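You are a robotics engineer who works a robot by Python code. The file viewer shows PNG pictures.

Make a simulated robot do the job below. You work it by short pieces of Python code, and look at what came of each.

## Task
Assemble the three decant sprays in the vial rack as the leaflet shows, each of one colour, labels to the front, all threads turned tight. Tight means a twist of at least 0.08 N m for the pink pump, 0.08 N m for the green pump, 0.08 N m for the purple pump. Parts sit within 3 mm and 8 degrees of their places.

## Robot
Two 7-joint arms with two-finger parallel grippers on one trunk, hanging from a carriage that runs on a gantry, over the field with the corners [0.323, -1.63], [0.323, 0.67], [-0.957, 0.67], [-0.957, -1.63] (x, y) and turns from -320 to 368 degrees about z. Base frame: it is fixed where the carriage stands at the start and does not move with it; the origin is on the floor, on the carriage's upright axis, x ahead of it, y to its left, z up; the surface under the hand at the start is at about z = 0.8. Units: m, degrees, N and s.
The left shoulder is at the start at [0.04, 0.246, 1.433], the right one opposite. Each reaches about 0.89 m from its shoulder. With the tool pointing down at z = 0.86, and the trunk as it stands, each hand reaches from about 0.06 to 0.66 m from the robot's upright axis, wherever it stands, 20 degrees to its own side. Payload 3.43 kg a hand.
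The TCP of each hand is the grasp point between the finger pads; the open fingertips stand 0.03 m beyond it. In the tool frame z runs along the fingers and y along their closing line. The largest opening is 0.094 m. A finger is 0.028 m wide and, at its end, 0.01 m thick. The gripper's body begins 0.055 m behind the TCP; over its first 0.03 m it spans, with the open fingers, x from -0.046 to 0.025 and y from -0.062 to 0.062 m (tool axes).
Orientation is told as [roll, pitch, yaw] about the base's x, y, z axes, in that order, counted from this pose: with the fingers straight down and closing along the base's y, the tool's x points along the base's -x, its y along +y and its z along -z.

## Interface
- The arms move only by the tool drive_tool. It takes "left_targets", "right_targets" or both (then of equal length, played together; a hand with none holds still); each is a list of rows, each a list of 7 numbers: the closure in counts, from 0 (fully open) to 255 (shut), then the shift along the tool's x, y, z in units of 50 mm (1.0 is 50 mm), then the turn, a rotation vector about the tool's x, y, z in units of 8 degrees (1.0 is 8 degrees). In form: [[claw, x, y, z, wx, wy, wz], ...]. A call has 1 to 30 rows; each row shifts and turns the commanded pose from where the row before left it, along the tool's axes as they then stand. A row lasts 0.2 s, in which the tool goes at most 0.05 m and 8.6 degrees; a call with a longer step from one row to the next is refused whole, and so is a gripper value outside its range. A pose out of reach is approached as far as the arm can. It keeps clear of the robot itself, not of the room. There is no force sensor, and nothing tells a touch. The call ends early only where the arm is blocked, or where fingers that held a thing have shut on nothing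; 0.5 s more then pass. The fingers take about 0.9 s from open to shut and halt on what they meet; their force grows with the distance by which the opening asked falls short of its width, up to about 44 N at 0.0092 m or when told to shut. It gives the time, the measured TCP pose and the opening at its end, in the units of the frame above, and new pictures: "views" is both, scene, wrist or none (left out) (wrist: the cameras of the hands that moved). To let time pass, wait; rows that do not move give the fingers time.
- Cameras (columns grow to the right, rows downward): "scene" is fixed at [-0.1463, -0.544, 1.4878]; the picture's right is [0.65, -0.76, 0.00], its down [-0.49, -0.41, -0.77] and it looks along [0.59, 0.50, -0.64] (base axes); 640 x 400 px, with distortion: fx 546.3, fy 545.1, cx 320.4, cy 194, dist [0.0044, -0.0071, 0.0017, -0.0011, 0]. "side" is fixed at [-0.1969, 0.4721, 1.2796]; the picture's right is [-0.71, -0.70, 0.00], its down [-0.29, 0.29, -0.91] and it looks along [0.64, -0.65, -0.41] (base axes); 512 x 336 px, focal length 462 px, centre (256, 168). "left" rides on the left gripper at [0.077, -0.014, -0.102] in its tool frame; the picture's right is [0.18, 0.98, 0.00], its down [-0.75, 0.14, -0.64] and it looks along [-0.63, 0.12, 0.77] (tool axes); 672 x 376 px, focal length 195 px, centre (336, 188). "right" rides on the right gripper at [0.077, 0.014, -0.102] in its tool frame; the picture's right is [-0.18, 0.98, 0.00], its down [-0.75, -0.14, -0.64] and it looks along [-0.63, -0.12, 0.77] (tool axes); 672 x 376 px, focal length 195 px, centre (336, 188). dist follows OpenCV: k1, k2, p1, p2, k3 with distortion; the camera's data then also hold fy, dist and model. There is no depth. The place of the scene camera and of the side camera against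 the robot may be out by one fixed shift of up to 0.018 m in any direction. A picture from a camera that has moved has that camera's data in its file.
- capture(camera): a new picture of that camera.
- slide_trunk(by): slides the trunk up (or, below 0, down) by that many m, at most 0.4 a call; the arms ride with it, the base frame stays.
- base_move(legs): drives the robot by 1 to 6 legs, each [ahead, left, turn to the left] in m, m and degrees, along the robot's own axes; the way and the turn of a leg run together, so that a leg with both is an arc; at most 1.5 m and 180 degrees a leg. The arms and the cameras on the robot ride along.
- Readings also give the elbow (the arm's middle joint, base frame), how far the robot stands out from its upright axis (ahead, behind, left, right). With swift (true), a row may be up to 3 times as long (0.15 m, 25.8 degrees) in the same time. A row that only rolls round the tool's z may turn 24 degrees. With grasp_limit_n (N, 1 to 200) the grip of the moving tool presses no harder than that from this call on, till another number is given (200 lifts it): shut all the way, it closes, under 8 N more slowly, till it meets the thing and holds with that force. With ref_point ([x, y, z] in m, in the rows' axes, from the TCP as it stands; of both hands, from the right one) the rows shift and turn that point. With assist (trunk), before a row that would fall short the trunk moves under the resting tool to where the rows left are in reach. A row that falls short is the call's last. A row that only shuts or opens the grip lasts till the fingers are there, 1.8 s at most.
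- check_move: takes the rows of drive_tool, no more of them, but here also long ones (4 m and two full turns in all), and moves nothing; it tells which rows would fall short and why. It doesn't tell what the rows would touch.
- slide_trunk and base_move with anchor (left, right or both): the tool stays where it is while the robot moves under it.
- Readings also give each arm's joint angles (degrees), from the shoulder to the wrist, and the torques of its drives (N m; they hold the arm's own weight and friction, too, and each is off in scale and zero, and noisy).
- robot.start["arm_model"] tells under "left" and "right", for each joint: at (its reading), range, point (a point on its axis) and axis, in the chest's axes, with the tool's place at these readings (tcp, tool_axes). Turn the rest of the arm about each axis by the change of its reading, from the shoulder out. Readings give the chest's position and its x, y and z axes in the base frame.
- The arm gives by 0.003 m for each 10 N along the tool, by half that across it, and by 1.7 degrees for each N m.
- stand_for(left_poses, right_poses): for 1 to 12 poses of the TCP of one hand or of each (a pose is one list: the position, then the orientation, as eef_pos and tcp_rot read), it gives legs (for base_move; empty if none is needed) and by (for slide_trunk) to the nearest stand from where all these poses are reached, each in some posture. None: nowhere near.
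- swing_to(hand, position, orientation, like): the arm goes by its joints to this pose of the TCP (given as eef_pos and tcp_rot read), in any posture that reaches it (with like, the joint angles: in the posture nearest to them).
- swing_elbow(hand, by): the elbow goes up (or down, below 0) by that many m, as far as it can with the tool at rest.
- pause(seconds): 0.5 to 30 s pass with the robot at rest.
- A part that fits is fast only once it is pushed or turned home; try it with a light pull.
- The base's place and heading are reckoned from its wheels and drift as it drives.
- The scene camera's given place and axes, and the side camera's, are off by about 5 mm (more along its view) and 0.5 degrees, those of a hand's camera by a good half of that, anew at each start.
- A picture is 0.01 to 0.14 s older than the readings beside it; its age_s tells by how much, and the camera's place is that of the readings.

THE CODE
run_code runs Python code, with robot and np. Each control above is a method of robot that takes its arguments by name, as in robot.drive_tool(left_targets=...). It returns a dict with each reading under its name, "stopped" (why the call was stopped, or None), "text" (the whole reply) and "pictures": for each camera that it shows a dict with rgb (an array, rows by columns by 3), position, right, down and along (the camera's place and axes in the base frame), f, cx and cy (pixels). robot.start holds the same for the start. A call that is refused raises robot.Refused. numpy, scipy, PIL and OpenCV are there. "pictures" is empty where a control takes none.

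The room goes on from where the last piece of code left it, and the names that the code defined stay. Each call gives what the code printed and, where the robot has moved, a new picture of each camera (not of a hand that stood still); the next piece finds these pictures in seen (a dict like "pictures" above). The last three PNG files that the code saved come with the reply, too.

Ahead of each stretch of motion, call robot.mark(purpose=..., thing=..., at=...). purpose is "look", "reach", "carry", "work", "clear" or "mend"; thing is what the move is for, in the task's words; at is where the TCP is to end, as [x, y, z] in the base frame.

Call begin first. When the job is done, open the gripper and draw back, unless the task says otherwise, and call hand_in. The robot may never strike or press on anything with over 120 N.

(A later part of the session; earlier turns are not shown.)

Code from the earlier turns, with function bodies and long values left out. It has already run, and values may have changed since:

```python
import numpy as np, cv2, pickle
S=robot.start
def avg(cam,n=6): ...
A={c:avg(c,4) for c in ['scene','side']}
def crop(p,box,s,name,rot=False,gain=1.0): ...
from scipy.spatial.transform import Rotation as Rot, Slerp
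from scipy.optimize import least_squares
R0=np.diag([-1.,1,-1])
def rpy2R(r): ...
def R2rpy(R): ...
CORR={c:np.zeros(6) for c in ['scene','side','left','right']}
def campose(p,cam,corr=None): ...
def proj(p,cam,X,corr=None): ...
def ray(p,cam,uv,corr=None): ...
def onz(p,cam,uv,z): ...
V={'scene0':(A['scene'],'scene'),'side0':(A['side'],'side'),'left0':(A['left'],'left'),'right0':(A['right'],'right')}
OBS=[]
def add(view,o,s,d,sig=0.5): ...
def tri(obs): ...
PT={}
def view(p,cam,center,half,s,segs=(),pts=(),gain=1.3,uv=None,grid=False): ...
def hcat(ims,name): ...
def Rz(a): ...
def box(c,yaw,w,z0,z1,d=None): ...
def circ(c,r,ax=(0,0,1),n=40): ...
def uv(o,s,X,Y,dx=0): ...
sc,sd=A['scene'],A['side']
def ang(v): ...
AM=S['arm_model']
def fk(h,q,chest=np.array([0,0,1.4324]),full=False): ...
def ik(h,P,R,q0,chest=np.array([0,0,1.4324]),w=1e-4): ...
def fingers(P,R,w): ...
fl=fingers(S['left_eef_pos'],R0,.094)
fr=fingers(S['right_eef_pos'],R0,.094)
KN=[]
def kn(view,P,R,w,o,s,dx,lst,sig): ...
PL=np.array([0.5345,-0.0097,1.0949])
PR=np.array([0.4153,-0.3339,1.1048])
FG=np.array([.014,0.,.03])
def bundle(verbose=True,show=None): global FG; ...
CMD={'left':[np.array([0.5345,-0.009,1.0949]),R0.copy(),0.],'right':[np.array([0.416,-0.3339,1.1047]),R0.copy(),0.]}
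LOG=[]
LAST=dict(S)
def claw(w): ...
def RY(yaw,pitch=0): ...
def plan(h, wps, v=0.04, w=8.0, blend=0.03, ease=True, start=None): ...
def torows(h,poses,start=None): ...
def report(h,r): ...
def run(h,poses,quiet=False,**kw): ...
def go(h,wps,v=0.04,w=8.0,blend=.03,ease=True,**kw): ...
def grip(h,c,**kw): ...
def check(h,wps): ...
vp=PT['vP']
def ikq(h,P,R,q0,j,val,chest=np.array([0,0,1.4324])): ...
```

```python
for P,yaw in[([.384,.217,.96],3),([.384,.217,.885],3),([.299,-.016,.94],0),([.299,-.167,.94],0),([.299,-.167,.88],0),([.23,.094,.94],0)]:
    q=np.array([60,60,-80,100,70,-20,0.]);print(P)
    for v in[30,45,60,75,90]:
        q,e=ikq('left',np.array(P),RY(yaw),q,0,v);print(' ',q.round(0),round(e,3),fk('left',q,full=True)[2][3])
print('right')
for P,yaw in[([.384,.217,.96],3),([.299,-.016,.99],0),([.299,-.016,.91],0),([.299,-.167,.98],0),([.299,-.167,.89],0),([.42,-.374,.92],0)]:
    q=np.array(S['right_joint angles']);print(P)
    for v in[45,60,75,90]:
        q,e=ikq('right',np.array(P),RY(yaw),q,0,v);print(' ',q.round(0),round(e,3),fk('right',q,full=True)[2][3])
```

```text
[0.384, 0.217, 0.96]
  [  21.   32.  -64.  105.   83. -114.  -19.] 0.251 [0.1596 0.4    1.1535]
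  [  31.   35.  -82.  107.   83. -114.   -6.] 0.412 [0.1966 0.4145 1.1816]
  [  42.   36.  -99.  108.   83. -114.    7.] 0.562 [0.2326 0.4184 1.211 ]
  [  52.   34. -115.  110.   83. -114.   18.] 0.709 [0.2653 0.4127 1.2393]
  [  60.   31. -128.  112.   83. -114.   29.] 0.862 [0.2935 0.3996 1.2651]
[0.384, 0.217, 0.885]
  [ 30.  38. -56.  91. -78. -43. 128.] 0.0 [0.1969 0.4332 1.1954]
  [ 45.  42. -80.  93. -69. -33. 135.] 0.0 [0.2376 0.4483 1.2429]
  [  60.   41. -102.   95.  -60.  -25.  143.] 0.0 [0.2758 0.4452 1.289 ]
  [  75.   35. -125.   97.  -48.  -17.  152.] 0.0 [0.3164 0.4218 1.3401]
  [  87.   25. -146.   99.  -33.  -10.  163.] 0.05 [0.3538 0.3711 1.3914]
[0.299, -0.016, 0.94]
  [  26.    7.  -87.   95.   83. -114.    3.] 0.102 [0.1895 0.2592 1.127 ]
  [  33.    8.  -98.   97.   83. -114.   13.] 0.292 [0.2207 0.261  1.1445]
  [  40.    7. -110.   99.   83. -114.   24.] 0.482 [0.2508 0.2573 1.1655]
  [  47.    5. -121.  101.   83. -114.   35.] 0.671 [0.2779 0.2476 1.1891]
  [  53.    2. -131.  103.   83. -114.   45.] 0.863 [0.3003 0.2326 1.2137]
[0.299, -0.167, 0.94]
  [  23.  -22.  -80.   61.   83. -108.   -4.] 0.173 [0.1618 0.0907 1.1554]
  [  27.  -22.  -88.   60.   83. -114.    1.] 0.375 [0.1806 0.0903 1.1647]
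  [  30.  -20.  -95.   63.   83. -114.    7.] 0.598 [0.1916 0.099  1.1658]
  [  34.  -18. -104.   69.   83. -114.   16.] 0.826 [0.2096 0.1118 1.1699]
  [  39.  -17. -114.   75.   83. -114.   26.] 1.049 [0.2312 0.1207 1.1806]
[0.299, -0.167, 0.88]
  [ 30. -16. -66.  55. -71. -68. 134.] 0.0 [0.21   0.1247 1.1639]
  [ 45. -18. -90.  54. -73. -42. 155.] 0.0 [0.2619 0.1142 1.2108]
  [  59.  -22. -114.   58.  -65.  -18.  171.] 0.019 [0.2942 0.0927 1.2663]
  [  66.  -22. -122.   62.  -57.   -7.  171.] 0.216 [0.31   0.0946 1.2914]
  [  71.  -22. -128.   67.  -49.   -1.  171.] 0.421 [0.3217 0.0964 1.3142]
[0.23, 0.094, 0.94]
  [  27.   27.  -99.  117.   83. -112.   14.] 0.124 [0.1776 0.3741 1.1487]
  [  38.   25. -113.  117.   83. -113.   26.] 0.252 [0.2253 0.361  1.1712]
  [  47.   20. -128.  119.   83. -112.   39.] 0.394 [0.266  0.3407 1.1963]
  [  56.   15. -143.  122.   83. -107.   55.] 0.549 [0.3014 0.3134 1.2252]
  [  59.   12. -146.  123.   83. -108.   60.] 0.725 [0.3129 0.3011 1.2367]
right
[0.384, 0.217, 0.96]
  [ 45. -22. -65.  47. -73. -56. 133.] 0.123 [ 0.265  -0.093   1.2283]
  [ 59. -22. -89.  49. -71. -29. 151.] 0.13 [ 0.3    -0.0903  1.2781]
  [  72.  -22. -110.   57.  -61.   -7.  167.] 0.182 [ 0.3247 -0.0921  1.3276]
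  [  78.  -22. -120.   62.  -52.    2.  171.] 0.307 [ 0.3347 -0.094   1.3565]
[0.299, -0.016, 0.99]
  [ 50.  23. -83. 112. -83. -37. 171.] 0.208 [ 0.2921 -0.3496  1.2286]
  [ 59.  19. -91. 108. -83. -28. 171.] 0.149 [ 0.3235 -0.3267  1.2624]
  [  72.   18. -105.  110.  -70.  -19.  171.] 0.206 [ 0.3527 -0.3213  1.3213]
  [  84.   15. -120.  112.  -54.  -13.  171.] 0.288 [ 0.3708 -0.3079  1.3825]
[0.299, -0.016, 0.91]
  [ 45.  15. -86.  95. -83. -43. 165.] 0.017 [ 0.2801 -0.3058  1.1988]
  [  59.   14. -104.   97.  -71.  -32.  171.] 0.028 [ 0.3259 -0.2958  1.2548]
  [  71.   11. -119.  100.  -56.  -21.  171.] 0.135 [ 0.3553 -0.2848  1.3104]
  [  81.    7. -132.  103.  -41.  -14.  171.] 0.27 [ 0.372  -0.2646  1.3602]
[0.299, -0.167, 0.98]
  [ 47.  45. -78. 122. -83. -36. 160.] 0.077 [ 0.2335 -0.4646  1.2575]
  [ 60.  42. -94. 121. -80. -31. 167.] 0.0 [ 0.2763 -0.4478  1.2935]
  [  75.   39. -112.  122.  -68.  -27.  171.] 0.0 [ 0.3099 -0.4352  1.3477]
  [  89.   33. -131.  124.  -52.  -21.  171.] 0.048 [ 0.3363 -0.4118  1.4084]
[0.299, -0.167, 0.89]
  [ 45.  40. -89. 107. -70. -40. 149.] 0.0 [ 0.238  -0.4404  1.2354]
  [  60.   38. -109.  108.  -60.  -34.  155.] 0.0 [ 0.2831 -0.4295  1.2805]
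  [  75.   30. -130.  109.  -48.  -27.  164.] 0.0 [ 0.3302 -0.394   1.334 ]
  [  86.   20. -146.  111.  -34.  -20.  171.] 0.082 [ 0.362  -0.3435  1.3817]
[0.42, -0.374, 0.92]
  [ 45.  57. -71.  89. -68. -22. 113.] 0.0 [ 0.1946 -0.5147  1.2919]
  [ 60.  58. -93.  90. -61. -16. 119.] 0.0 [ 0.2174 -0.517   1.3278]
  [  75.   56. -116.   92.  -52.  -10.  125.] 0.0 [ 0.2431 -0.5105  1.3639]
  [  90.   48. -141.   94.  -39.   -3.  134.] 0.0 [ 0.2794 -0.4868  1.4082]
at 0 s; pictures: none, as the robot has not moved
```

```python
cU=tri([('scene0',uv((330,195),7,263,615)),('side0',uv((80,125),5,1149,358)),('right0',uv((270,0),5,581,88))])
cG=tri([('scene0',uv((330,195),7,919,220)),('side0',uv((80,125),5,880,192)),('right0',uv((270,0),5,478,729)),('left0',uv((140,0),3.5,98,229))])
print(cU,cG,ang(cU-PT['tipU']),ang(cG-PT['tipG']),np.linalg.norm(cU-PT['tipU']),np.linalg.norm(cG-PT['tipG']))
def tcp(tip,R): return np.array(tip,float)-R@np.array([0,0,.03])
def fam(h,P,R,chest=(0,0,1.4324),n=14):
    rng=np.random.default_rng(0);lo,hi=np.array(AM[h]['range']).T;out=[]
    for i in range(n):
        q0=np.array([rng.uniform(0,90),rng.uniform(0,60),rng.uniform(-110,20),rng.uniform(40,110),rng.uniform(-70,40),rng.uniform(-90,60),rng.uniform(-150,150)])
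        q,e,er=ik(h,np.array(P),R,q0,np.array(chest))
        if e<.001 and er<.5: out.append((np.minimum(q-lo,hi-q).min(),q))
    out.sort(key=lambda a:-a[0]);return out
for nm,c,R in[('U pick',cU,RY(77,40)),('U ins',[.299,-.167,.88],RY(77,-50)),('U ins hi',[.299,-.167,.95],RY(77,-50)),('G ins',[.299,-.092,.87],RY(0,-50)),('G pick',cG,RY(-55,35))]:
    for ch in([(0,0,1.4324),(0,0,1.49)] if nm!='G pick' else [(0,0,1.33),(.1,0,1.43),(.15,0,1.43),(.2,0,1.49)]):
        print(nm,ch,[(round(m),q.round(0).tolist()) for m,q in fam('right',tcp(c,R),R,ch)[:3]])
R=RY(77,40)
check('right',[(tcp(cU+[0,0,.05],R),R,160),(tcp(cU,R),R,None),(tcp(cU+[0,0,.1],R),R,None),(tcp([.3,-.25,.96],RY(77,-5)),RY(77,-5),None),(tcp([.299,-.167,.96],RY(77,-50)),RY(77,-50),None),(tcp([.299,-.167,.88],RY(77,-50)),RY(77,-50),None)])
```

```text
[ 0.3461 -0.2429  0.8119] [ 0.5593 -0.2926  0.8089] 69.18372127598376 -54.66955500901608 0.060694860712756864 0.048845343754781674
U pick (0, 0, 1.4324) [(8, [12.0, 19.0, -53.0, 78.0, 4.0, -107.0, -36.0]), (8, [13.0, 19.0, -56.0, 78.0, 14.0, -107.0, -43.0]), (8, [10.0, 16.0, -44.0, 78.0, -18.0, -107.0, -21.0])]
U pick (0, 0, 1.49) [(19, [16.0, 12.0, -46.0, 59.0, -38.0, -96.0, 0.0]), (18, [15.0, 12.0, -61.0, 60.0, 34.0, -97.0, -59.0]), (18, [15.0, 13.0, -59.0, 62.0, 26.0, -97.0, -52.0])]
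U ins (0, 0, 1.4324) [(40, [-7.0, 55.0, -38.0, 104.0, -36.0, 4.0, 15.0]), (40, [2.0, 60.0, -52.0, 104.0, -27.0, 6.0, 20.0]), (39, [3.0, 61.0, -53.0, 105.0, -27.0, 6.0, 20.0])]
U ins (0, 0, 1.49) [(51, [7.0, 55.0, -60.0, 93.0, -24.0, 11.0, 16.0]), (51, [12.0, 56.0, -68.0, 93.0, -19.0, 12.0, 19.0]), (51, [19.0, 57.0, -79.0, 93.0, -13.0, 12.0, 23.0])]
U ins hi (0, 0, 1.4324) [(27, [-3.0, 67.0, -42.0, 117.0, -31.0, 3.0, 27.0]), (27, [-0.0, 68.0, -46.0, 117.0, -29.0, 3.0, 28.0]), (27, [2.0, 69.0, -49.0, 117.0, -27.0, 4.0, 28.0])]
U ins hi (0, 0, 1.49) [(38, [-7.0, 57.0, -38.0, 106.0, -35.0, 4.0, 17.0]), (37, [2.0, 62.0, -52.0, 107.0, -27.0, 6.0, 21.0]), (37, [6.0, 63.0, -57.0, 107.0, -25.0, 6.0, 23.0])]
G ins (0, 0, 1.4324) [(35, [-30.0, 14.0, -48.0, 106.0, 49.0, -21.0, 2.0]), (34, [-28.0, 15.0, -50.0, 106.0, 50.0, -22.0, 3.0]), (21, [-41.0, -2.0, -29.0, 108.0, 30.0, -14.0, -10.0])]
G ins (0, 0, 1.49) [(37, [-24.0, 14.0, -51.0, 94.0, 47.0, -18.0, 12.0]), (36, [-23.0, 15.0, -52.0, 93.0, 48.0, -18.0, 13.0]), (24, [-11.0, 22.0, -71.0, 91.0, 60.0, -28.0, 23.0])]
G pick (0, 0, 1.33) [(17, [51.0, 8.0, 33.0, 19.0, -12.0, -98.0, 45.0]), (9, [56.0, 8.0, 28.0, 11.0, 19.0, -94.0, 18.0])]
G pick (0.1, 0, 1.43) [(17, [31.0, 3.0, 39.0, 37.0, -25.0, -98.0, 50.0]), (13, [45.0, 4.0, 35.0, 15.0, 50.0, -85.0, -17.0]), (3, [60.0, 20.0, -130.0, 25.0, -44.0, 60.0, 169.0])]
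G pick (0.15, 0, 1.43) [(15, [53.0, 30.0, -94.0, 36.0, -69.0, 30.0, 147.0]), (10, [22.0, -4.0, 44.0, 56.0, -26.0, -105.0, 46.0]), (9, [51.0, 28.0, -86.0, 29.0, -75.0, 24.0, 140.0])]
G pick (0.2, 0, 1.49) [(23, [46.0, 29.0, -96.0, 33.0, -61.0, 31.0, 146.0]), (19, [17.0, -1.0, 44.0, 49.0, -32.0, -96.0, 49.0]), (19, [45.0, 27.0, -90.0, 29.0, -65.0, 28.0, 141.0])]
every row is in reach
at 0 s; pictures: scene, side
```

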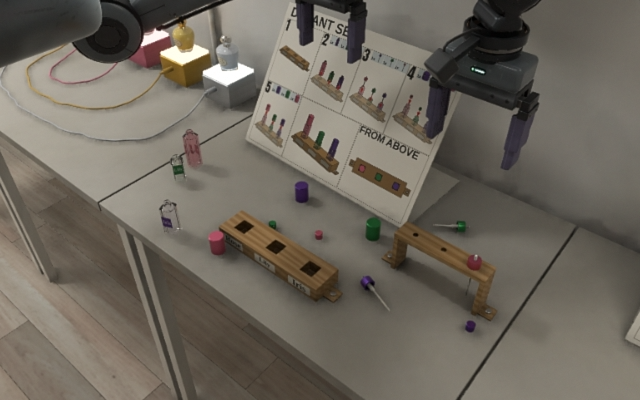

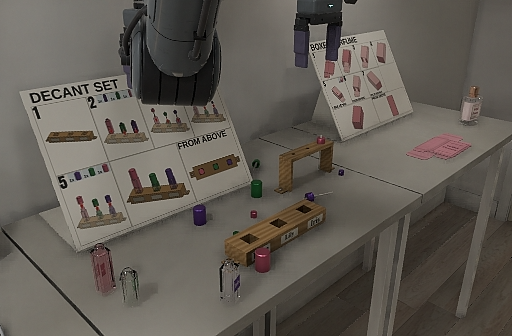

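```python
ch=np.array([0,0,1.4924])
for P,yaw in[([.384,.217,.95],3),([.384,.217,.885],3),([.299,-.016,.94],-180),([.299,-.167,.94],-180),([.299,-.167,.875],-180),([.23,.094,.94],-160)]:
    q=np.array([50,40,-80,90,-70,-30,135.+yaw]);print(P)
    for v in[40,55,70]:
        q,e=ikq('left',np.array(P),RY(yaw),q,0,v,ch);print(' ',q.round(0),round(e,3),fk('left',q,ch,full=True)[2][3])
q1,e=ikq('left',np.array([.384,.217,.95]),RY(3),np.array([50,40,-80,90,-70,-30,135.]),0,55,ch)
q0=np.array(S['left_joint angles'])
for t in np.linspace(0,1,11):
    p,R=fk('left',q0+(q1-q0)*t,ch);print(p,R2rpy(R).round(0),p+R[:,2]*.03)
print(tri([('scene0',uv((230,0),5,300,12)),('side0',uv((10,60),5,48,160))]))
```

```text
[0.384, 0.217, 0.95]
  [ 40.  41. -71.  94. -73. -36. 134.] 0.0 [0.2243 0.4465 1.2883]
  [ 55.  42. -94.  95. -64. -28. 141.] 0.0 [0.2623 0.4496 1.3345]
  [  70.   39. -116.   97.  -53.  -20.  149.] 0.0 [0.3009 0.4352 1.3831]
[0.384, 0.217, 0.885]
  [ 40.  38. -80.  83. -60. -34. 125.] 0.0 [0.2287 0.429  1.2762]
  [  55.   37. -104.   85.  -52.  -24.  136.] 0.0 [0.2736 0.4234 1.3198]
  [  70.   30. -129.   87.  -40.  -15.  150.] 0.0 [0.3213 0.3926 1.369 ]
[0.299, -0.016, 0.94]
  [ 40.   9. -83.  85. -81. -49. -22.] 0.0 [0.2613 0.27   1.2351]
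  [  55.    7. -103.   88.  -70.  -34.  -12.] 0.0 [0.3144 0.2592 1.2917]
  [  70.   -0. -124.   90.  -57.  -20.    0.] 0.0 [0.3525 0.2198 1.3604]
[0.299, -0.167, 0.94]
  [ 40. -17. -81.  54. -73. -51. -31.] 0.0 [0.2465 0.1187 1.2539]
  [  55.  -20. -107.   56.  -68.  -25.  -13.] 0.0 [0.2865 0.1002 1.3089]
  [  67.  -22. -124.   66.  -55.   -9.    1.] 0.089 [0.314  0.0953 1.3586]
[0.299, -0.167, 0.875]
  [ 40. -21. -93.  39. -59. -40. -40.] 0.0 [0.235  0.0955 1.2578]
  [  53.  -22. -120.   49.  -53.  -17.  -16.] 0.085 [0.2728 0.0941 1.2963]
  [  62.  -22. -133.   60.  -41.   -8.   -2.] 0.228 [0.2989 0.0982 1.3285]
[0.23, 0.094, 0.94]
  [ 40.  29. -92. 108. -75. -49.   3.] 0.0 [0.2394 0.3831 1.2531]
  [  55.   25. -111.  109.  -65.  -41.   10.] 0.0 [0.2949 0.3641 1.3003]
  [  70.   16. -131.  111.  -52.  -33.   21.] 0.0 [0.3457 0.3145 1.3596]
[ 0.5345 -0.009   1.1551] [-0. -0. -0.] [ 0.5345 -0.009   1.1251]
[0.5702 0.0018 1.1618] [  6. -14.   1.] [0.5773 0.0048 1.1329]
[0.5965 0.004  1.1674] [  8. -26.  -0.] [0.6098 0.0082 1.1408]
[0.6113 0.0005 1.1659] [  9. -36.  -3.] [0.629  0.0041 1.1419]
[ 0.6136 -0.0034  1.1531] [  7. -42.  -7.] [ 0.6338 -0.0018  1.131 ]
[ 0.6033 -0.0016  1.1275] [  5. -44.  -9.] [ 0.6241 -0.0027  1.1059]
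[0.5809 0.0116 1.0909] [  1. -41. -11.] [0.6005 0.0083 1.0683]
[0.5471 0.0403 1.048 ] [ -3. -35. -10.] [0.5637 0.0359 1.0234]
[0.5025 0.0859 1.0055] [ -4. -25.  -8.] [0.5147 0.0817 0.9784]
[0.4478 0.1465 0.9707] [ -4. -13.  -4.] [0.4543 0.1439 0.9415]
[0.384 0.217 0.95 ] [0. 0. 3.] [0.384 0.217 0.92 ]
[0.6616 0.197  1.0631]
at 0 s; pictures: none, as the robot has not moved
```

```python
robot.mark(purpose='reach',thing='pink vial',at=[float(vp[0]),float(vp[1]),.885])
r=robot.slide_trunk(by=0.06);print(r['text'])
dz=0.06
for h in CMD: CMD[h][0]=CMD[h][0]+[0,0,dz];report(h,r)
seq=[([vp[0],vp[1],.945],RY(3),120),([vp[0],vp[1],.885],None,None),([vp[0],vp[1],.96],None,None),([.35,.1,.96],RY(-90),None),([.299,-.016,.94],RY(-179),None),([.299,-.016,.89],None,None),([.299,-.016,.94],None,None),([.332,.203,.93],RY(-123),None),([.332,.203,.865],None,None),([.332,.203,.94],None,None),([.299,-.092,.94],RY(-180),None),([.299,-.092,.87],None,None),([.23,.094,.94],RY(-160),None),([.23,.094,.875],None,None),([.299,-.167,.94],RY(-180),None),([.299,-.167,.88],None,None)]
check('left',seq)
```

```text
time: 0.6
left_eef_pos: [0.5345, -0.0096, 1.0948]
left_tcp_rot: [0.0, 0.0, 0.0]
left_gripper_width: 0.0937
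left_joint angles: [32.2, -12.1, -29.4, 79.8, 15.2, -114.2, 17.1]
left_joint torques: [17.76, -8.63, 2.38, 9.4, -0.03, -0.46, 0.06]
left_elbow: [0.236, 0.1587, 1.1688]
right_eef_pos: [0.4152, -0.3339, 1.1047]
right_tcp_rot: [0.0, 0.0, 0.0]
right_gripper_width: 0.0943
right_joint angles: [82.1, 63.2, -91.3, 112.7, -83.6, -6.5, 139.1]
right_joint torques: [13.63, 0.98, 9.15, 1.37, -0.05, 0.18, 0.0]
right_elbow: [0.2192, -0.537, 1.4083]
trunk travel left (down, up): [-0.666, 0.115]
robot x, y, heading: [-0.0024, -0.0024, 0.3]
stands out: [0.583, 0.094, 0.314, 0.606]
chest position: [-0.0002, 0.0004, 1.4324]
chest axes: [[1.0, 0.0, 0.0], [0.0, 1.0, 0.0], [0.0, 0.0, 1.0]]
stopped: the arm was blocked (arm near the robot's body); the commanded pose is now the measured one
left t 0.6 stop the arm was blocked (arm near the robot's body); the commanded pose is now the measured one pos [0.5345, -0.0096, 1.0948] err mm [  0.   -0.6 -60.1] rot [0.0, 0.0, 0.0] erot [0. 0. 0.] w 0.0937 
   q [32.2, -12.1, -29.4, 79.8, 15.2, -114.2, 17.1] tq [17.76, -8.63, 2.38, 9.4, -0.03, -0.46, 0.06] chest z 1.4324
right t 0.6 stop the arm was blocked (arm near the robot's body); the commanded pose is now the measured one pos [0.4152, -0.3339, 1.1047] err mm [ -0.8   0.  -60. ] rot [0.0, 0.0, 0.0] erot [0. 0. 0.] w 0.0943 
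   q [82.1, 63.2, -91.3, 112.7, -83.6, -6.5, 139.1] tq [13.63, 0.98, 9.15, 1.37, -0.05, 0.18, 0.0] chest z 1.4324
left hand would fall short: row 15, 16 (row 15: the arm would meet the robot's body; short by 0.047 m and 3.0 degrees; the last pose is in reach with the trunk moved by -0.05 m; with assist the robot looks for a place from which the rows are in reach)
at 1 s; pictures: scene, side
```

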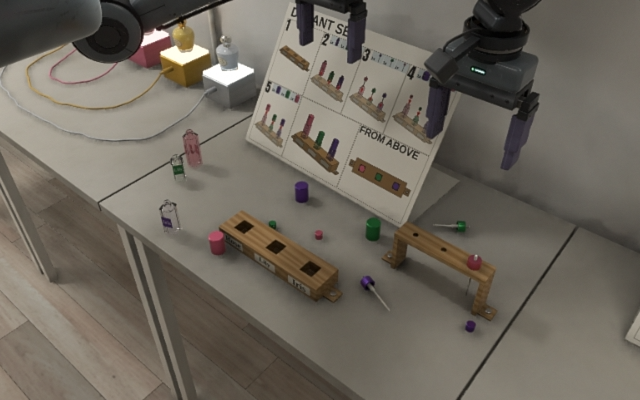

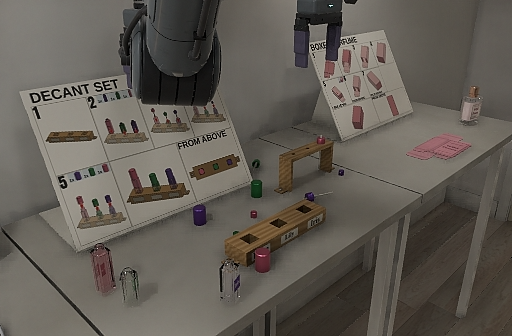

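```python
def sync(h,r): CMD[h]=[np.array(r[h+'_eef_pos']),rpy2R(r[h+'_tcp_rot']),CMD[h][2]]
for h in CMD: sync(h,r)
robot.mark(purpose='reach',thing='pink vial',at=[float(vp[0]),float(vp[1]),.885])
r=go('left',[([vp[0]+.01,vp[1]-.02,.985],RY(3),claw(.05)),([vp[0],vp[1],.935],RY(3),claw(.045))])
print(r['text'])
def snap(name,cam,n=3):
    V[name]=(avg(cam,n),cam);return V[name][0]
p=snap('L1','left');print(p['position'],CMD['left'][1].T@(p['position']-r['left_eef_pos']))
crop(p,(200,0,480,200),5,'a.png',gain=1.3)
```

```text
left t 1.2 stop stopped in row 1 (left hand): the arm was blocked (arm near the robot's body); the commanded pose is now the measured one pos [0.5345, -0.0096, 1.0948] err mm [ 150.8 -226.9  159.8] rot [0.0, 0.0, 0.0] erot [ 0.  0. -3.] w 0.091 
   q [32.2, -12.1, -29.4, 79.8, 15.2, -114.2, 17.1] tq [17.93, -9.37, 2.74, 9.63, -0.02, -0.46, 0.12] chest z 1.4324
time: 1.2
left_eef_pos: [0.5345, -0.0096, 1.0948]
left_tcp_rot: [0.0, 0.0, 0.0]
left_gripper_width: 0.091
left_joint angles: [32.2, -12.1, -29.4, 79.8, 15.2, -114.2, 17.1]
left_joint torques: [17.93, -9.37, 2.74, 9.63, -0.02, -0.46, 0.12]
left_elbow: [0.236, 0.1587, 1.1688]
right_eef_pos: [0.4153, -0.3339, 1.1047]
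right_tcp_rot: [0.0, 0.0, 0.0]
right_gripper_width: 0.0943
right_joint angles: [82.1, 63.2, -91.3, 112.6, -83.6, -6.5, 139.1]
right_joint torques: [13.13, 0.71, 9.05, 1.16, -0.01, 0.18, 0.02]
right_elbow: [0.2192, -0.537, 1.4083]
left joints allow a turn about the tool's z of: [0.0, -160.0]
trunk travel left (down, up): [-0.666, 0.115]
robot x, y, heading: [-0.0024, -0.0024, 0.3]
stands out: [0.583, 0.094, 0.314, 0.606]
chest position: [-0.0002, 0.0004, 1.4324]
chest axes: [[1.0, 0.0, 0.0], [0.0, 1.0, 0.0], [0.0, 0.0, 1.0]]
stopped in row 1 (left hand): the arm was blocked (arm near the robot's body); the commanded pose is now the measured one
Traceback (most recent call last):
  File "code14", line 5, in <module>
    r=go('left',[([vp[0]+.01,vp[1]-.02,.985],RY(3),claw(.05)),([vp[0],vp[1],.935],RY(3),claw(.045))])
  File "code8", line 93, in go
    def go(h,wps,v=0.04,w=8.0,blend=.03,ease=True,**kw): return run(h,plan(h,wps,v,w,blend,ease),**kw)
                                                                ~~~^^^^^^^^^^^^^^^^^^^^^^^^^^^^^^^^^^^
  File "code8", line 90, in run
    report(h,r);print(r['text']);raise RuntimeError('stopped')
                                 ^^^^^^^^^^^^^^^^^^^^^^^^^^^^^
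RuntimeError: stopped
at 1 s; pictures: scene, left, side
```

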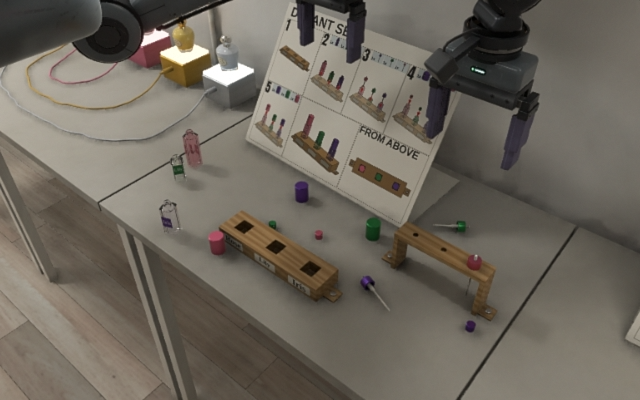

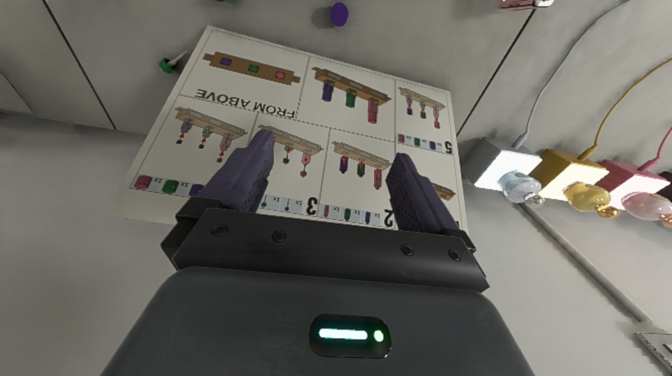

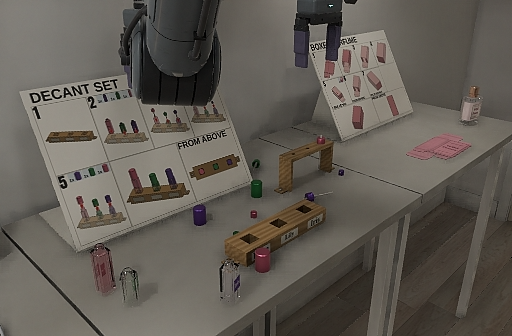

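```python
sync('left',LAST);CMD['left'][2]=claw(.091)
def chk(h,poses): print(len(poses),robot.check_move(**{h+'_targets':torows(h,poses[:30])})['text'])
chk('left',plan('left',[([vp[0]+.01,vp[1]-.02,.985],RY(3),claw(.05)),([vp[0],vp[1],.935],RY(3),claw(.045))]))
pa=plan('left',[([.51,.03,1.07],RY(8,-10),claw(.08)),([vp[0]+.01,vp[1]-.02,.985],RY(5,-8),claw(.05)),([vp[0],vp[1],.935],RY(3),claw(.045))]);chk('left',pa)
pb=plan('left',[([vp[0]+.01,vp[1]-.02,.985],RY(80),claw(.05)),([vp[0],vp[1],.935],RY(93),claw(.045))]);chk('left',pb)
def camclear(h,q,ch=np.array([0,0,1.4324])):
    p,R,pts=fk(h,q,ch,True);c=p+R@np.array([.077,-.014 if h=='left' else .014,-.11]);a,b=pts[3],pts[4]
    t=np.clip((c-a)@(b-a)/((b-a)@(b-a)),0,1.2);return np.linalg.norm(c-a-t*(b-a))
for ps in(pa,pb):
    q=np.array(S['left_joint angles']);print(camclear('left',q))
    for p,R,c in ps:
        q,e,er=ik('left',p,R,q);print(q.round(0),round(e,4),camclear('left',q).round(3))
```

```text
10 every row is in reach
10 every row is in reach
13 every row is in reach
0.05989166515025782
[  29.   -9.  -32.   84.   16. -113.   19.] 0.0 0.063
[  25.   -3.  -36.   93.   18. -109.   25.] 0.0 0.07
[  20.    1.  -35.   99.   19. -108.   24.] 0.0 0.071
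[  15.    4.  -33.  104.   19. -108.   22.] 0.0 0.07
[  10.    7.  -30.  108.   19. -106.   19.] 0.0 0.069
[   4.    8.  -27.  111.   19. -105.   15.] 0.0 0.068
[  -1.    9.  -23.  114.   19. -103.   11.] 0.0 0.068
[  -6.    9.  -18.  115.   19. -100.    5.] 0.0 0.069
[  -7.    6.  -13.  110.   18. -100.   -1.] 0.0 0.067
[  -7.    5.  -11.  108.   18. -100.   -3.] 0.0 0.067
0.05989166515025782
[  29.  -14.  -23.   83.   -0. -114.   31.] 0.0002 0.071
[  25.  -11.  -23.   88.   -0. -114.   37.] 0.0006 0.077
[  21.   -9.  -22.   92.   -0. -114.   44.] 0.0007 0.083
[  18.   -7.  -21.   96.   -0. -114.   50.] 0.0006 0.088
[  14.   -5.  -20.   99.   -0. -114.   56.] 0.0004 0.092
[  11.   -4.  -19.  102.    0. -114.   62.] 0.0 0.096
[   8.   -2.  -18.  105.    2. -113.   67.] 0.0 0.097
[   5.    0.  -17.  107.    5. -112.   71.] 0.0 0.098
[   2.    2.  -16.  110.    7. -111.   75.] 0.0 0.098
[  -1.    4.  -14.  111.   10. -109.   79.] 0.0 0.097
[  -4.    5.  -13.  112.   13. -107.   83.] 0.0 0.097
[  -6.    5.  -11.  109.   15. -102.   87.] 0.0 0.098
[  -7.    4.  -11.  108.   17. -100.   88.] 0.0 0.099
at 1 s; pictures: scene, side
```

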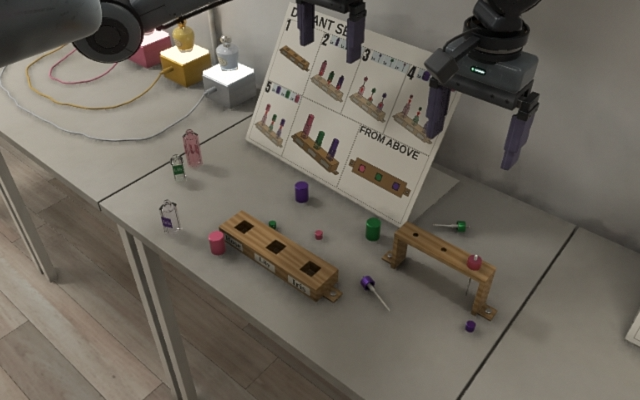

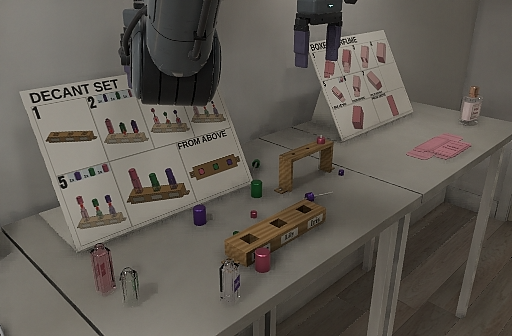

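```python
def run(h,poses,quiet=False,**kw):
    for i in range(0,len(poses),30):
        ps=poses[i:i+30]
        r=robot.drive_tool(**{h+'_targets':torows(h,ps)},**kw)
        CMD[h]=list(ps[-1]);LOG.append((h,list(CMD[h]),{k:v for k,v in r.items() if k!='pictures'}));LAST.update(r)
        if r['stopped']:
            report(h,r);sync(h,r);raise RuntimeError('stopped')
    if not quiet: report(h,r)
    return r
robot.mark(purpose='reach',thing='pink vial',at=[float(vp[0]),float(vp[1]),.885])
r=go('left',[([.515,.025,1.078],RY(17,-6),claw(.083)),([vp[0]+.01,vp[1]-.02,.985],RY(82),claw(.05)),([vp[0],vp[1],.935],RY(93),claw(.045))])
print(r['text'])
def snap(name,cam,n=3):
    V[name]=(avg(cam,n),cam);return V[name][0]
p=snap('L1','left');print(p['position'],CMD['left'][1].T@(p['position']-r['left_eef_pos']))
crop(p,(200,0,480,200),5,'a.png',gain=1.3)
```

```text
left t 4.3 stop None pos [0.3835, 0.2193, 0.936] err mm [-0.2  2.   1. ] rot [0.3, -0.1, 93.0] erot [0.1 0.3 0. ] w 0.0458 
   q [-1.8, 12.3, -23.9, 105.0, 51.6, -103.5, 66.9] tq [9.21, -0.06, 3.56, 9.62, -0.15, -0.55, 0.2] chest z 1.4324
time: 4.3
left_eef_pos: [0.3835, 0.2193, 0.936]
left_tcp_rot: [0.3, -0.1, 93.0]
left_gripper_width: 0.0458
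left_joint angles: [-1.8, 12.3, -23.9, 105.0, 51.6, -103.5, 66.9]
left_joint torques: [9.21, -0.06, 3.56, 9.62, -0.15, -0.55, 0.2]
left_elbow: [0.0603, 0.3068, 1.0982]
right_eef_pos: [0.4152, -0.3339, 1.1047]
right_tcp_rot: [0.0, 0.0, 0.0]
right_gripper_width: 0.0943
right_joint angles: [82.1, 63.2, -91.3, 112.6, -83.6, -6.5, 139.1]
right_joint torques: [13.37, 0.52, 9.14, 1.17, -0.03, 0.16, 0.02]
right_elbow: [0.2192, -0.537, 1.4083]
left joints allow a turn about the tool's z of: [280.0, -120.0]
trunk travel left (down, up): [-0.666, 0.115]
robot x, y, heading: [-0.0024, -0.0024, 0.3]
stands out: [0.483, 0.094, 0.375, 0.606]
chest position: [-0.0003, 0.0004, 1.4324]
chest axes: [[1.0, 0.0, -0.0001], [0.0, 1.0, 0.0], [0.0001, 0.0, 1.0]]
[0.4013 0.1425 1.0374] [ 0.0776 -0.0138 -0.1014]
at 4 s; pictures: scene, left, side, a.png
```

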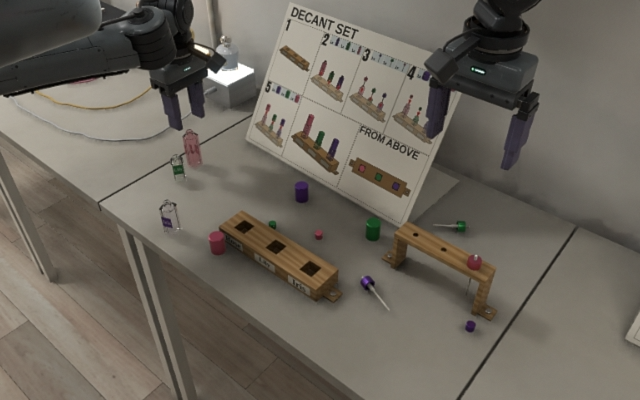

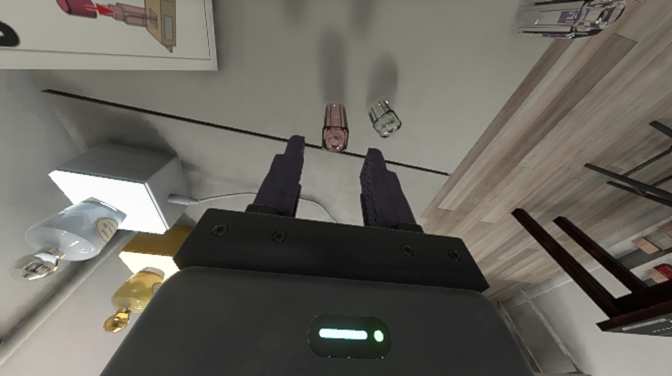

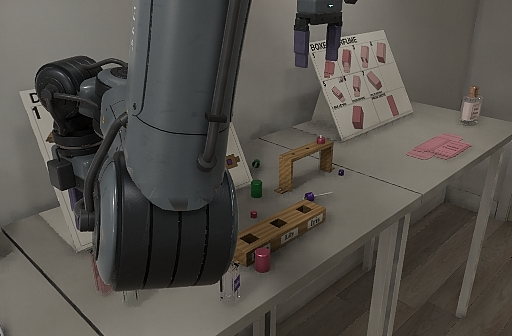

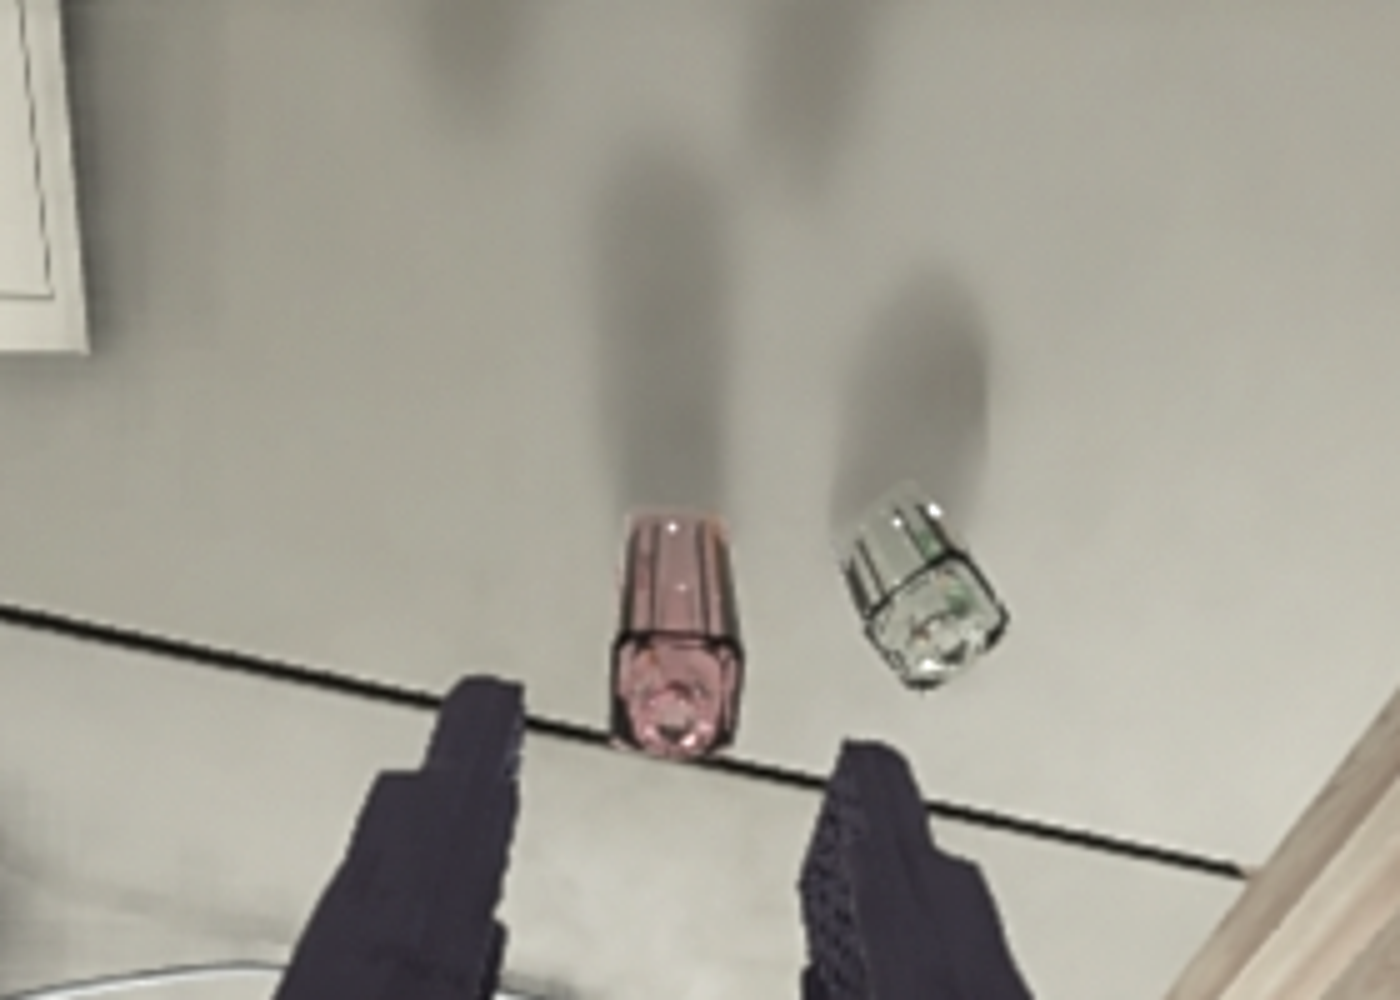

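```python
p=V['L1'][0]
def vial(c,yaw,H,z0=.8,w=.022): return box(c,yaw,w,z0,z0+H-.012)+[circ([c[0],c[1],z0+H],.007)]
hcat([view(p,'left',None,(45,32),14,uv=(360,125),gain=1.4)],'a.png')
hcat([view(p,'left',None,(45,32),14,vial(PT['vP'],3,.084)+vial(PT['vG'],57,.059),uv=(360,125),gain=1.4)],'b.png')
hcat([view(p,'left',None,(65,25),10,vial(PT['vU'],20,.072),uv=(570,25),gain=1.4)],'c.png')
```

```text
a.png x 0 o (315, 93)
b.png x 0 o (315, 93)
c.png x 0 o (505, 0)
at 4 s; pictures: a.png, b.png, c.png
```

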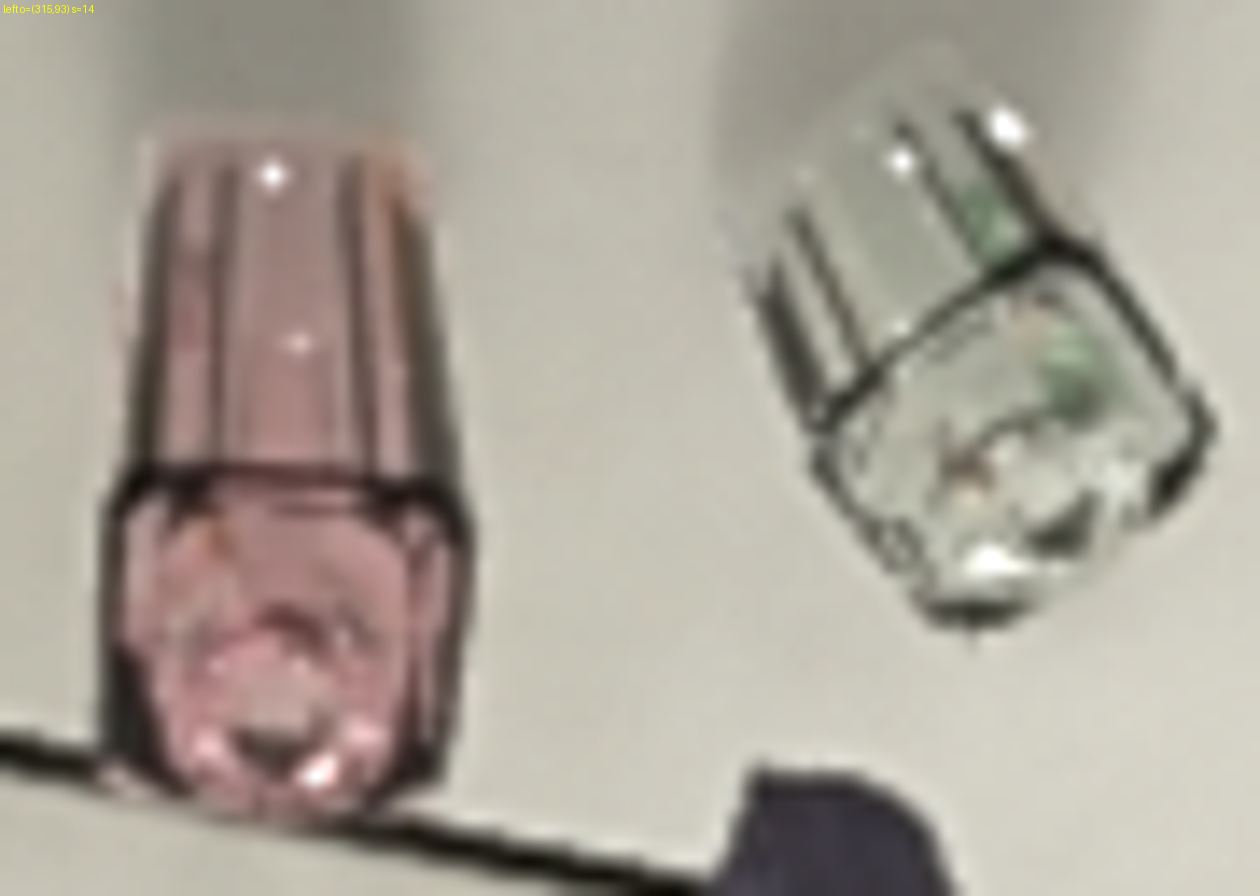

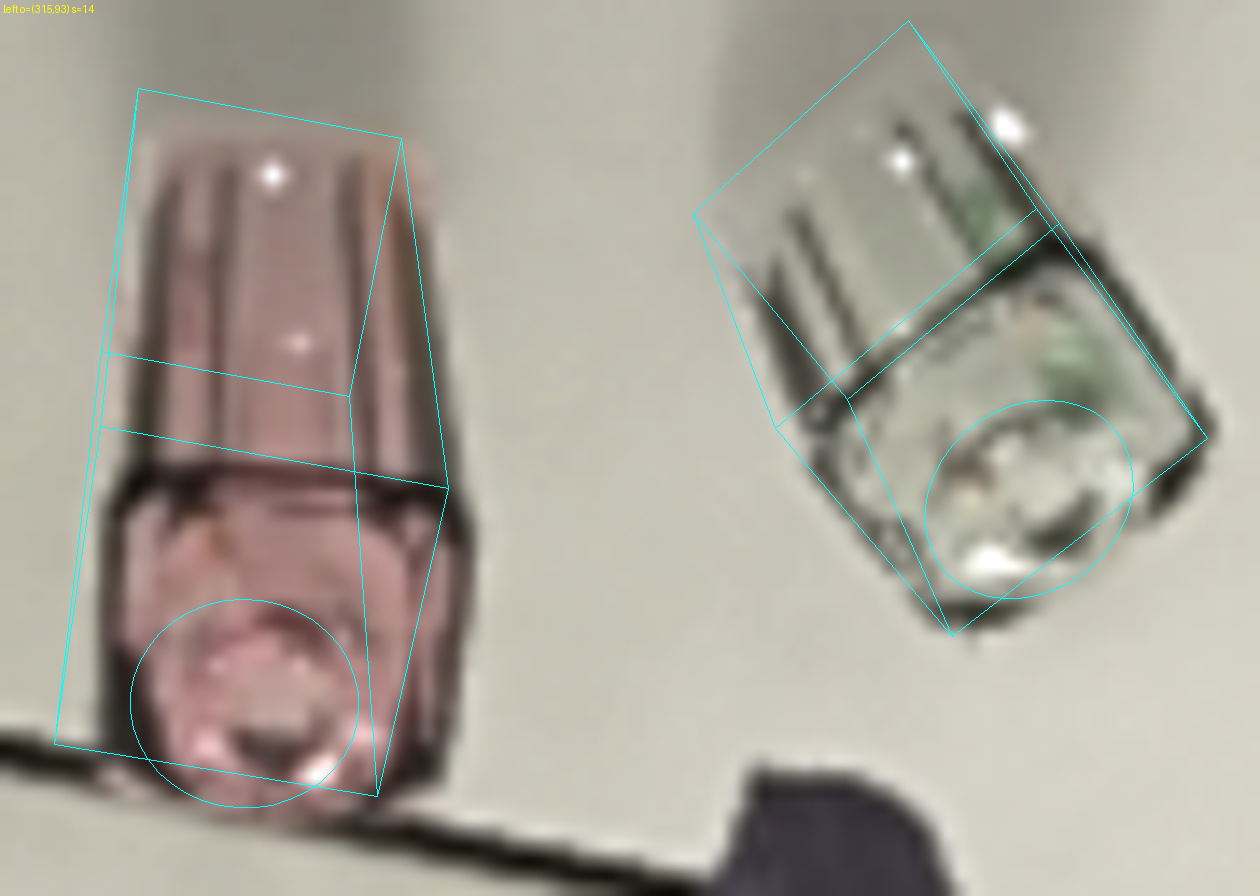

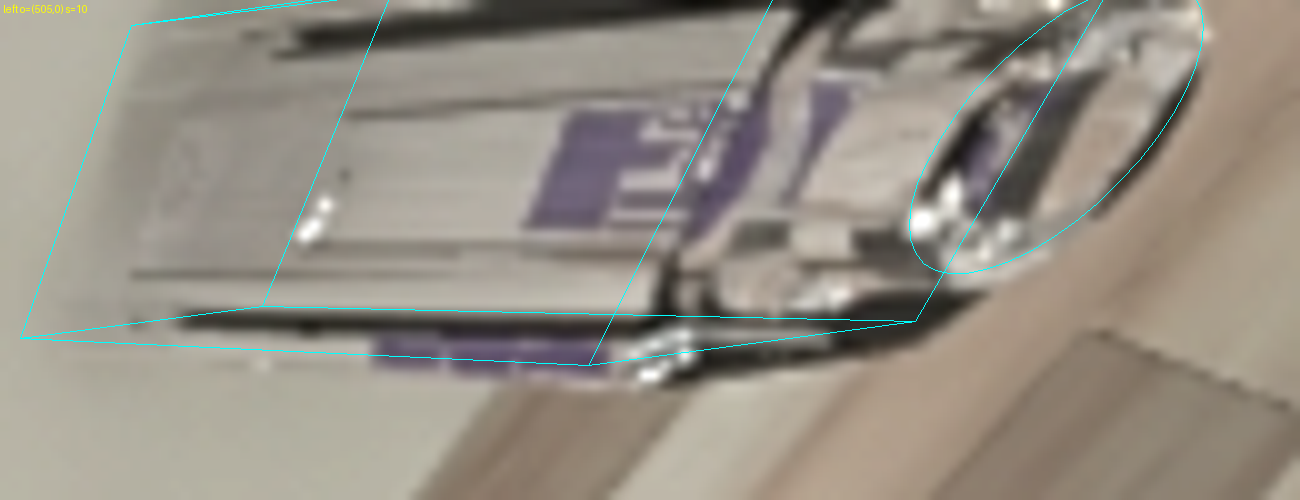

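```python
add('L1',(315,93),14,dict(vP=(278,715),vG=(1040,505)),.7);add('L1',(505,0),10,dict(vU=(1060,130)),1.5);add('L1',(200,0),5,dict(lBL=(90,352)))
bundle(show=['v','h'])
hcat([view(p,'left',None,(45,32),14,vial(PT['vP'],10,.084,w=.023)+vial(PT['vG'],56,.059,w=.023),uv=(360,125),gain=1.4)],'b.png')
print(onz(p,'left',uv((315,93),14,278,715),.884))
sc1=snap('S1','scene')
hcat([view(sc1,'scene',PT['vP'],(35,45),12,vial(PT['vP'],10,.084,w=.023)+vial(PT['vG'],56,.059,w=.023)+fingers(r['left_eef_pos'],rpy2R(r['left_tcp_rot']),.0458))],'a.png')
print(fk('left',r['left_joint angles'],np.array(r['chest position']))[0],r['left_eef_pos'],CMD['left'][0])
```

```text
scene0 rms 0.2  [('lBL', [-1.1, 0.0])]
side0 rms 0.11  []
right0 rms 0.25 [0.2 0.1 0.1] [('capG', [1.0, 0.3])]
left0 rms 0.11 [-0.2  0.1 -0.1] []
L1 rms 0.13 [ 0.1 -0.   0. ] []
fingers [[-0.7, 0.2], [0.9, -0.1], [0.3, -0.3], [-0.3, 0.3], [-0.0, -0.2], [0.0, 0.3], [-0.1, 0.2], [-0.1, -0.5], [-0.1, -0.1], [0.2, 0.1], [-0.6, -0.4], [-0.4, -0.0], [-0.2, 0.8], [-0.0, 0.0], [0.2, -0.5], [0.5, 0.3]] [0.0135 0.0006 0.0299]
scene [ 8.9064 11.263   7.5652] [-0.3186  0.3985  0.2786]
side [3.868  2.1325 5.0511] [ 0.0066 -0.2542 -0.4657]
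left [ 0.8319 -0.604  -0.4858] [0.2969 0.2071 0.2097]
right [-0.088  -0.6862  1.3358] [-0.2086  0.0732  0.2577]
h1BL [ 0.3102 -0.0035  0.8301]
h1BR [ 0.3105 -0.0268  0.8296]
h1FL [ 0.2863 -0.0043  0.8302]
h1FR [ 0.2862 -0.0281  0.8302]
h2BL [ 0.3098 -0.0792  0.8305]
h2BR [ 0.3096 -0.1028  0.8306]
h2FL [ 0.2857 -0.0792  0.8307]
h2FR [ 0.2858 -0.103   0.8309]
h3BL [ 0.3106 -0.1546  0.8299]
h3BR [ 0.3097 -0.1776  0.8304]
h3FL [ 0.2858 -0.1538  0.8308]
h3FR [ 0.2857 -0.1774  0.8306]
vG [0.3317 0.2022 0.8594]
vP [0.382  0.2168 0.8849]
vU [0.2295 0.0934 0.8722]
b.png x 0 o (315, 93)
[0.3816 0.2173 0.884 ]
a.png x 0 o (154, 86)
[0.3833 0.2193 0.9357] [0.3835, 0.2193, 0.936] [0.3837 0.2173 0.935 ]
at 4 s; pictures: b.png, a.png
```

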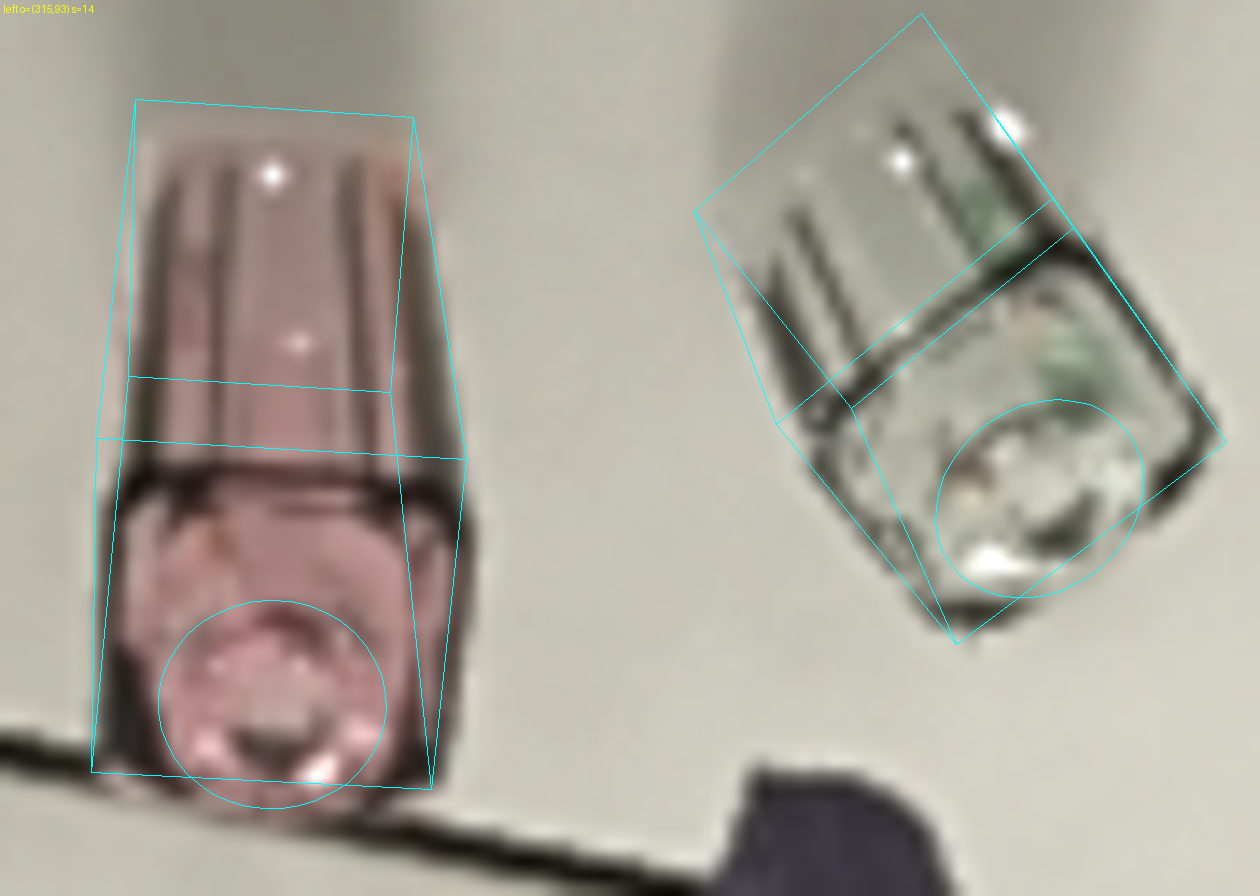

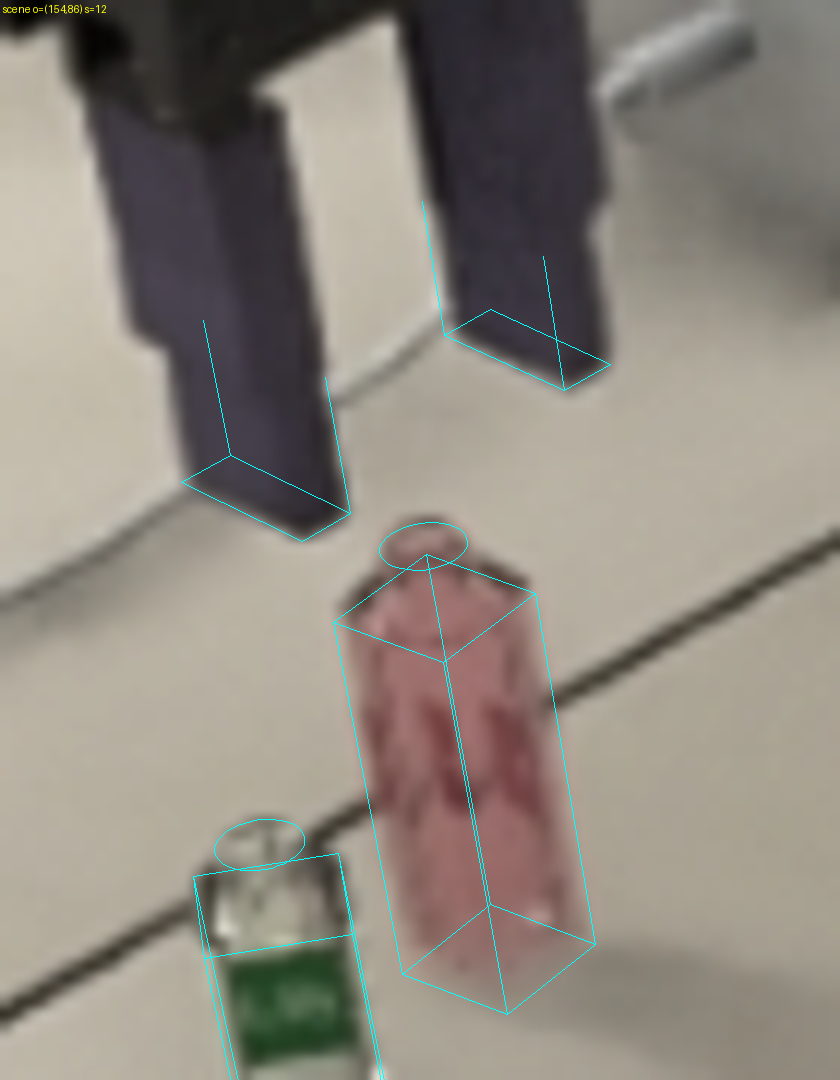

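```python
robot.mark(purpose='reach',thing='pink vial',at=[.3817,.2173,.881])
r=go('left',[([.3817,.2168,.915],RY(100),claw(.037)),([.3817,.2168,.881],RY(100),claw(.037))],v=.02)
def fkr(h,r):
    p,R=fk(h,r[h+'_joint angles'],np.zeros(3));C=np.array(r['chest axes']).T;return C@p+np.array(r['chest position']),C@R
print(fkr('left',r)[0])
p=snap('L2','left')
hcat([view(p,'left',None,(50,45),10,vial([.3817,.2173],10,.084,w=.022)+fingers(r['left_eef_pos'],rpy2R(r['left_tcp_rot']),r['left_gripper_width']),uv=(336,155),gain=1.4)],'b.png')
```

```text
left t 5.5 stop None pos [0.3807, 0.2179, 0.8821] err mm [-1.   1.1  1.1] rot [0.0, -0.3, 100.2] erot [0.3 0.1 0.2] w 0.0372 
   q [-3.8, 3.5, -17.6, 96.1, 53.2, -92.4, 64.9] tq [8.59, -1.43, 1.95, 9.79, 0.0, -0.42, 0.18] chest z 1.4324
[0.3814 0.2179 0.8818]
b.png x 0 o (286, 110)
at 6 s; pictures: scene, left, side, b.png
```

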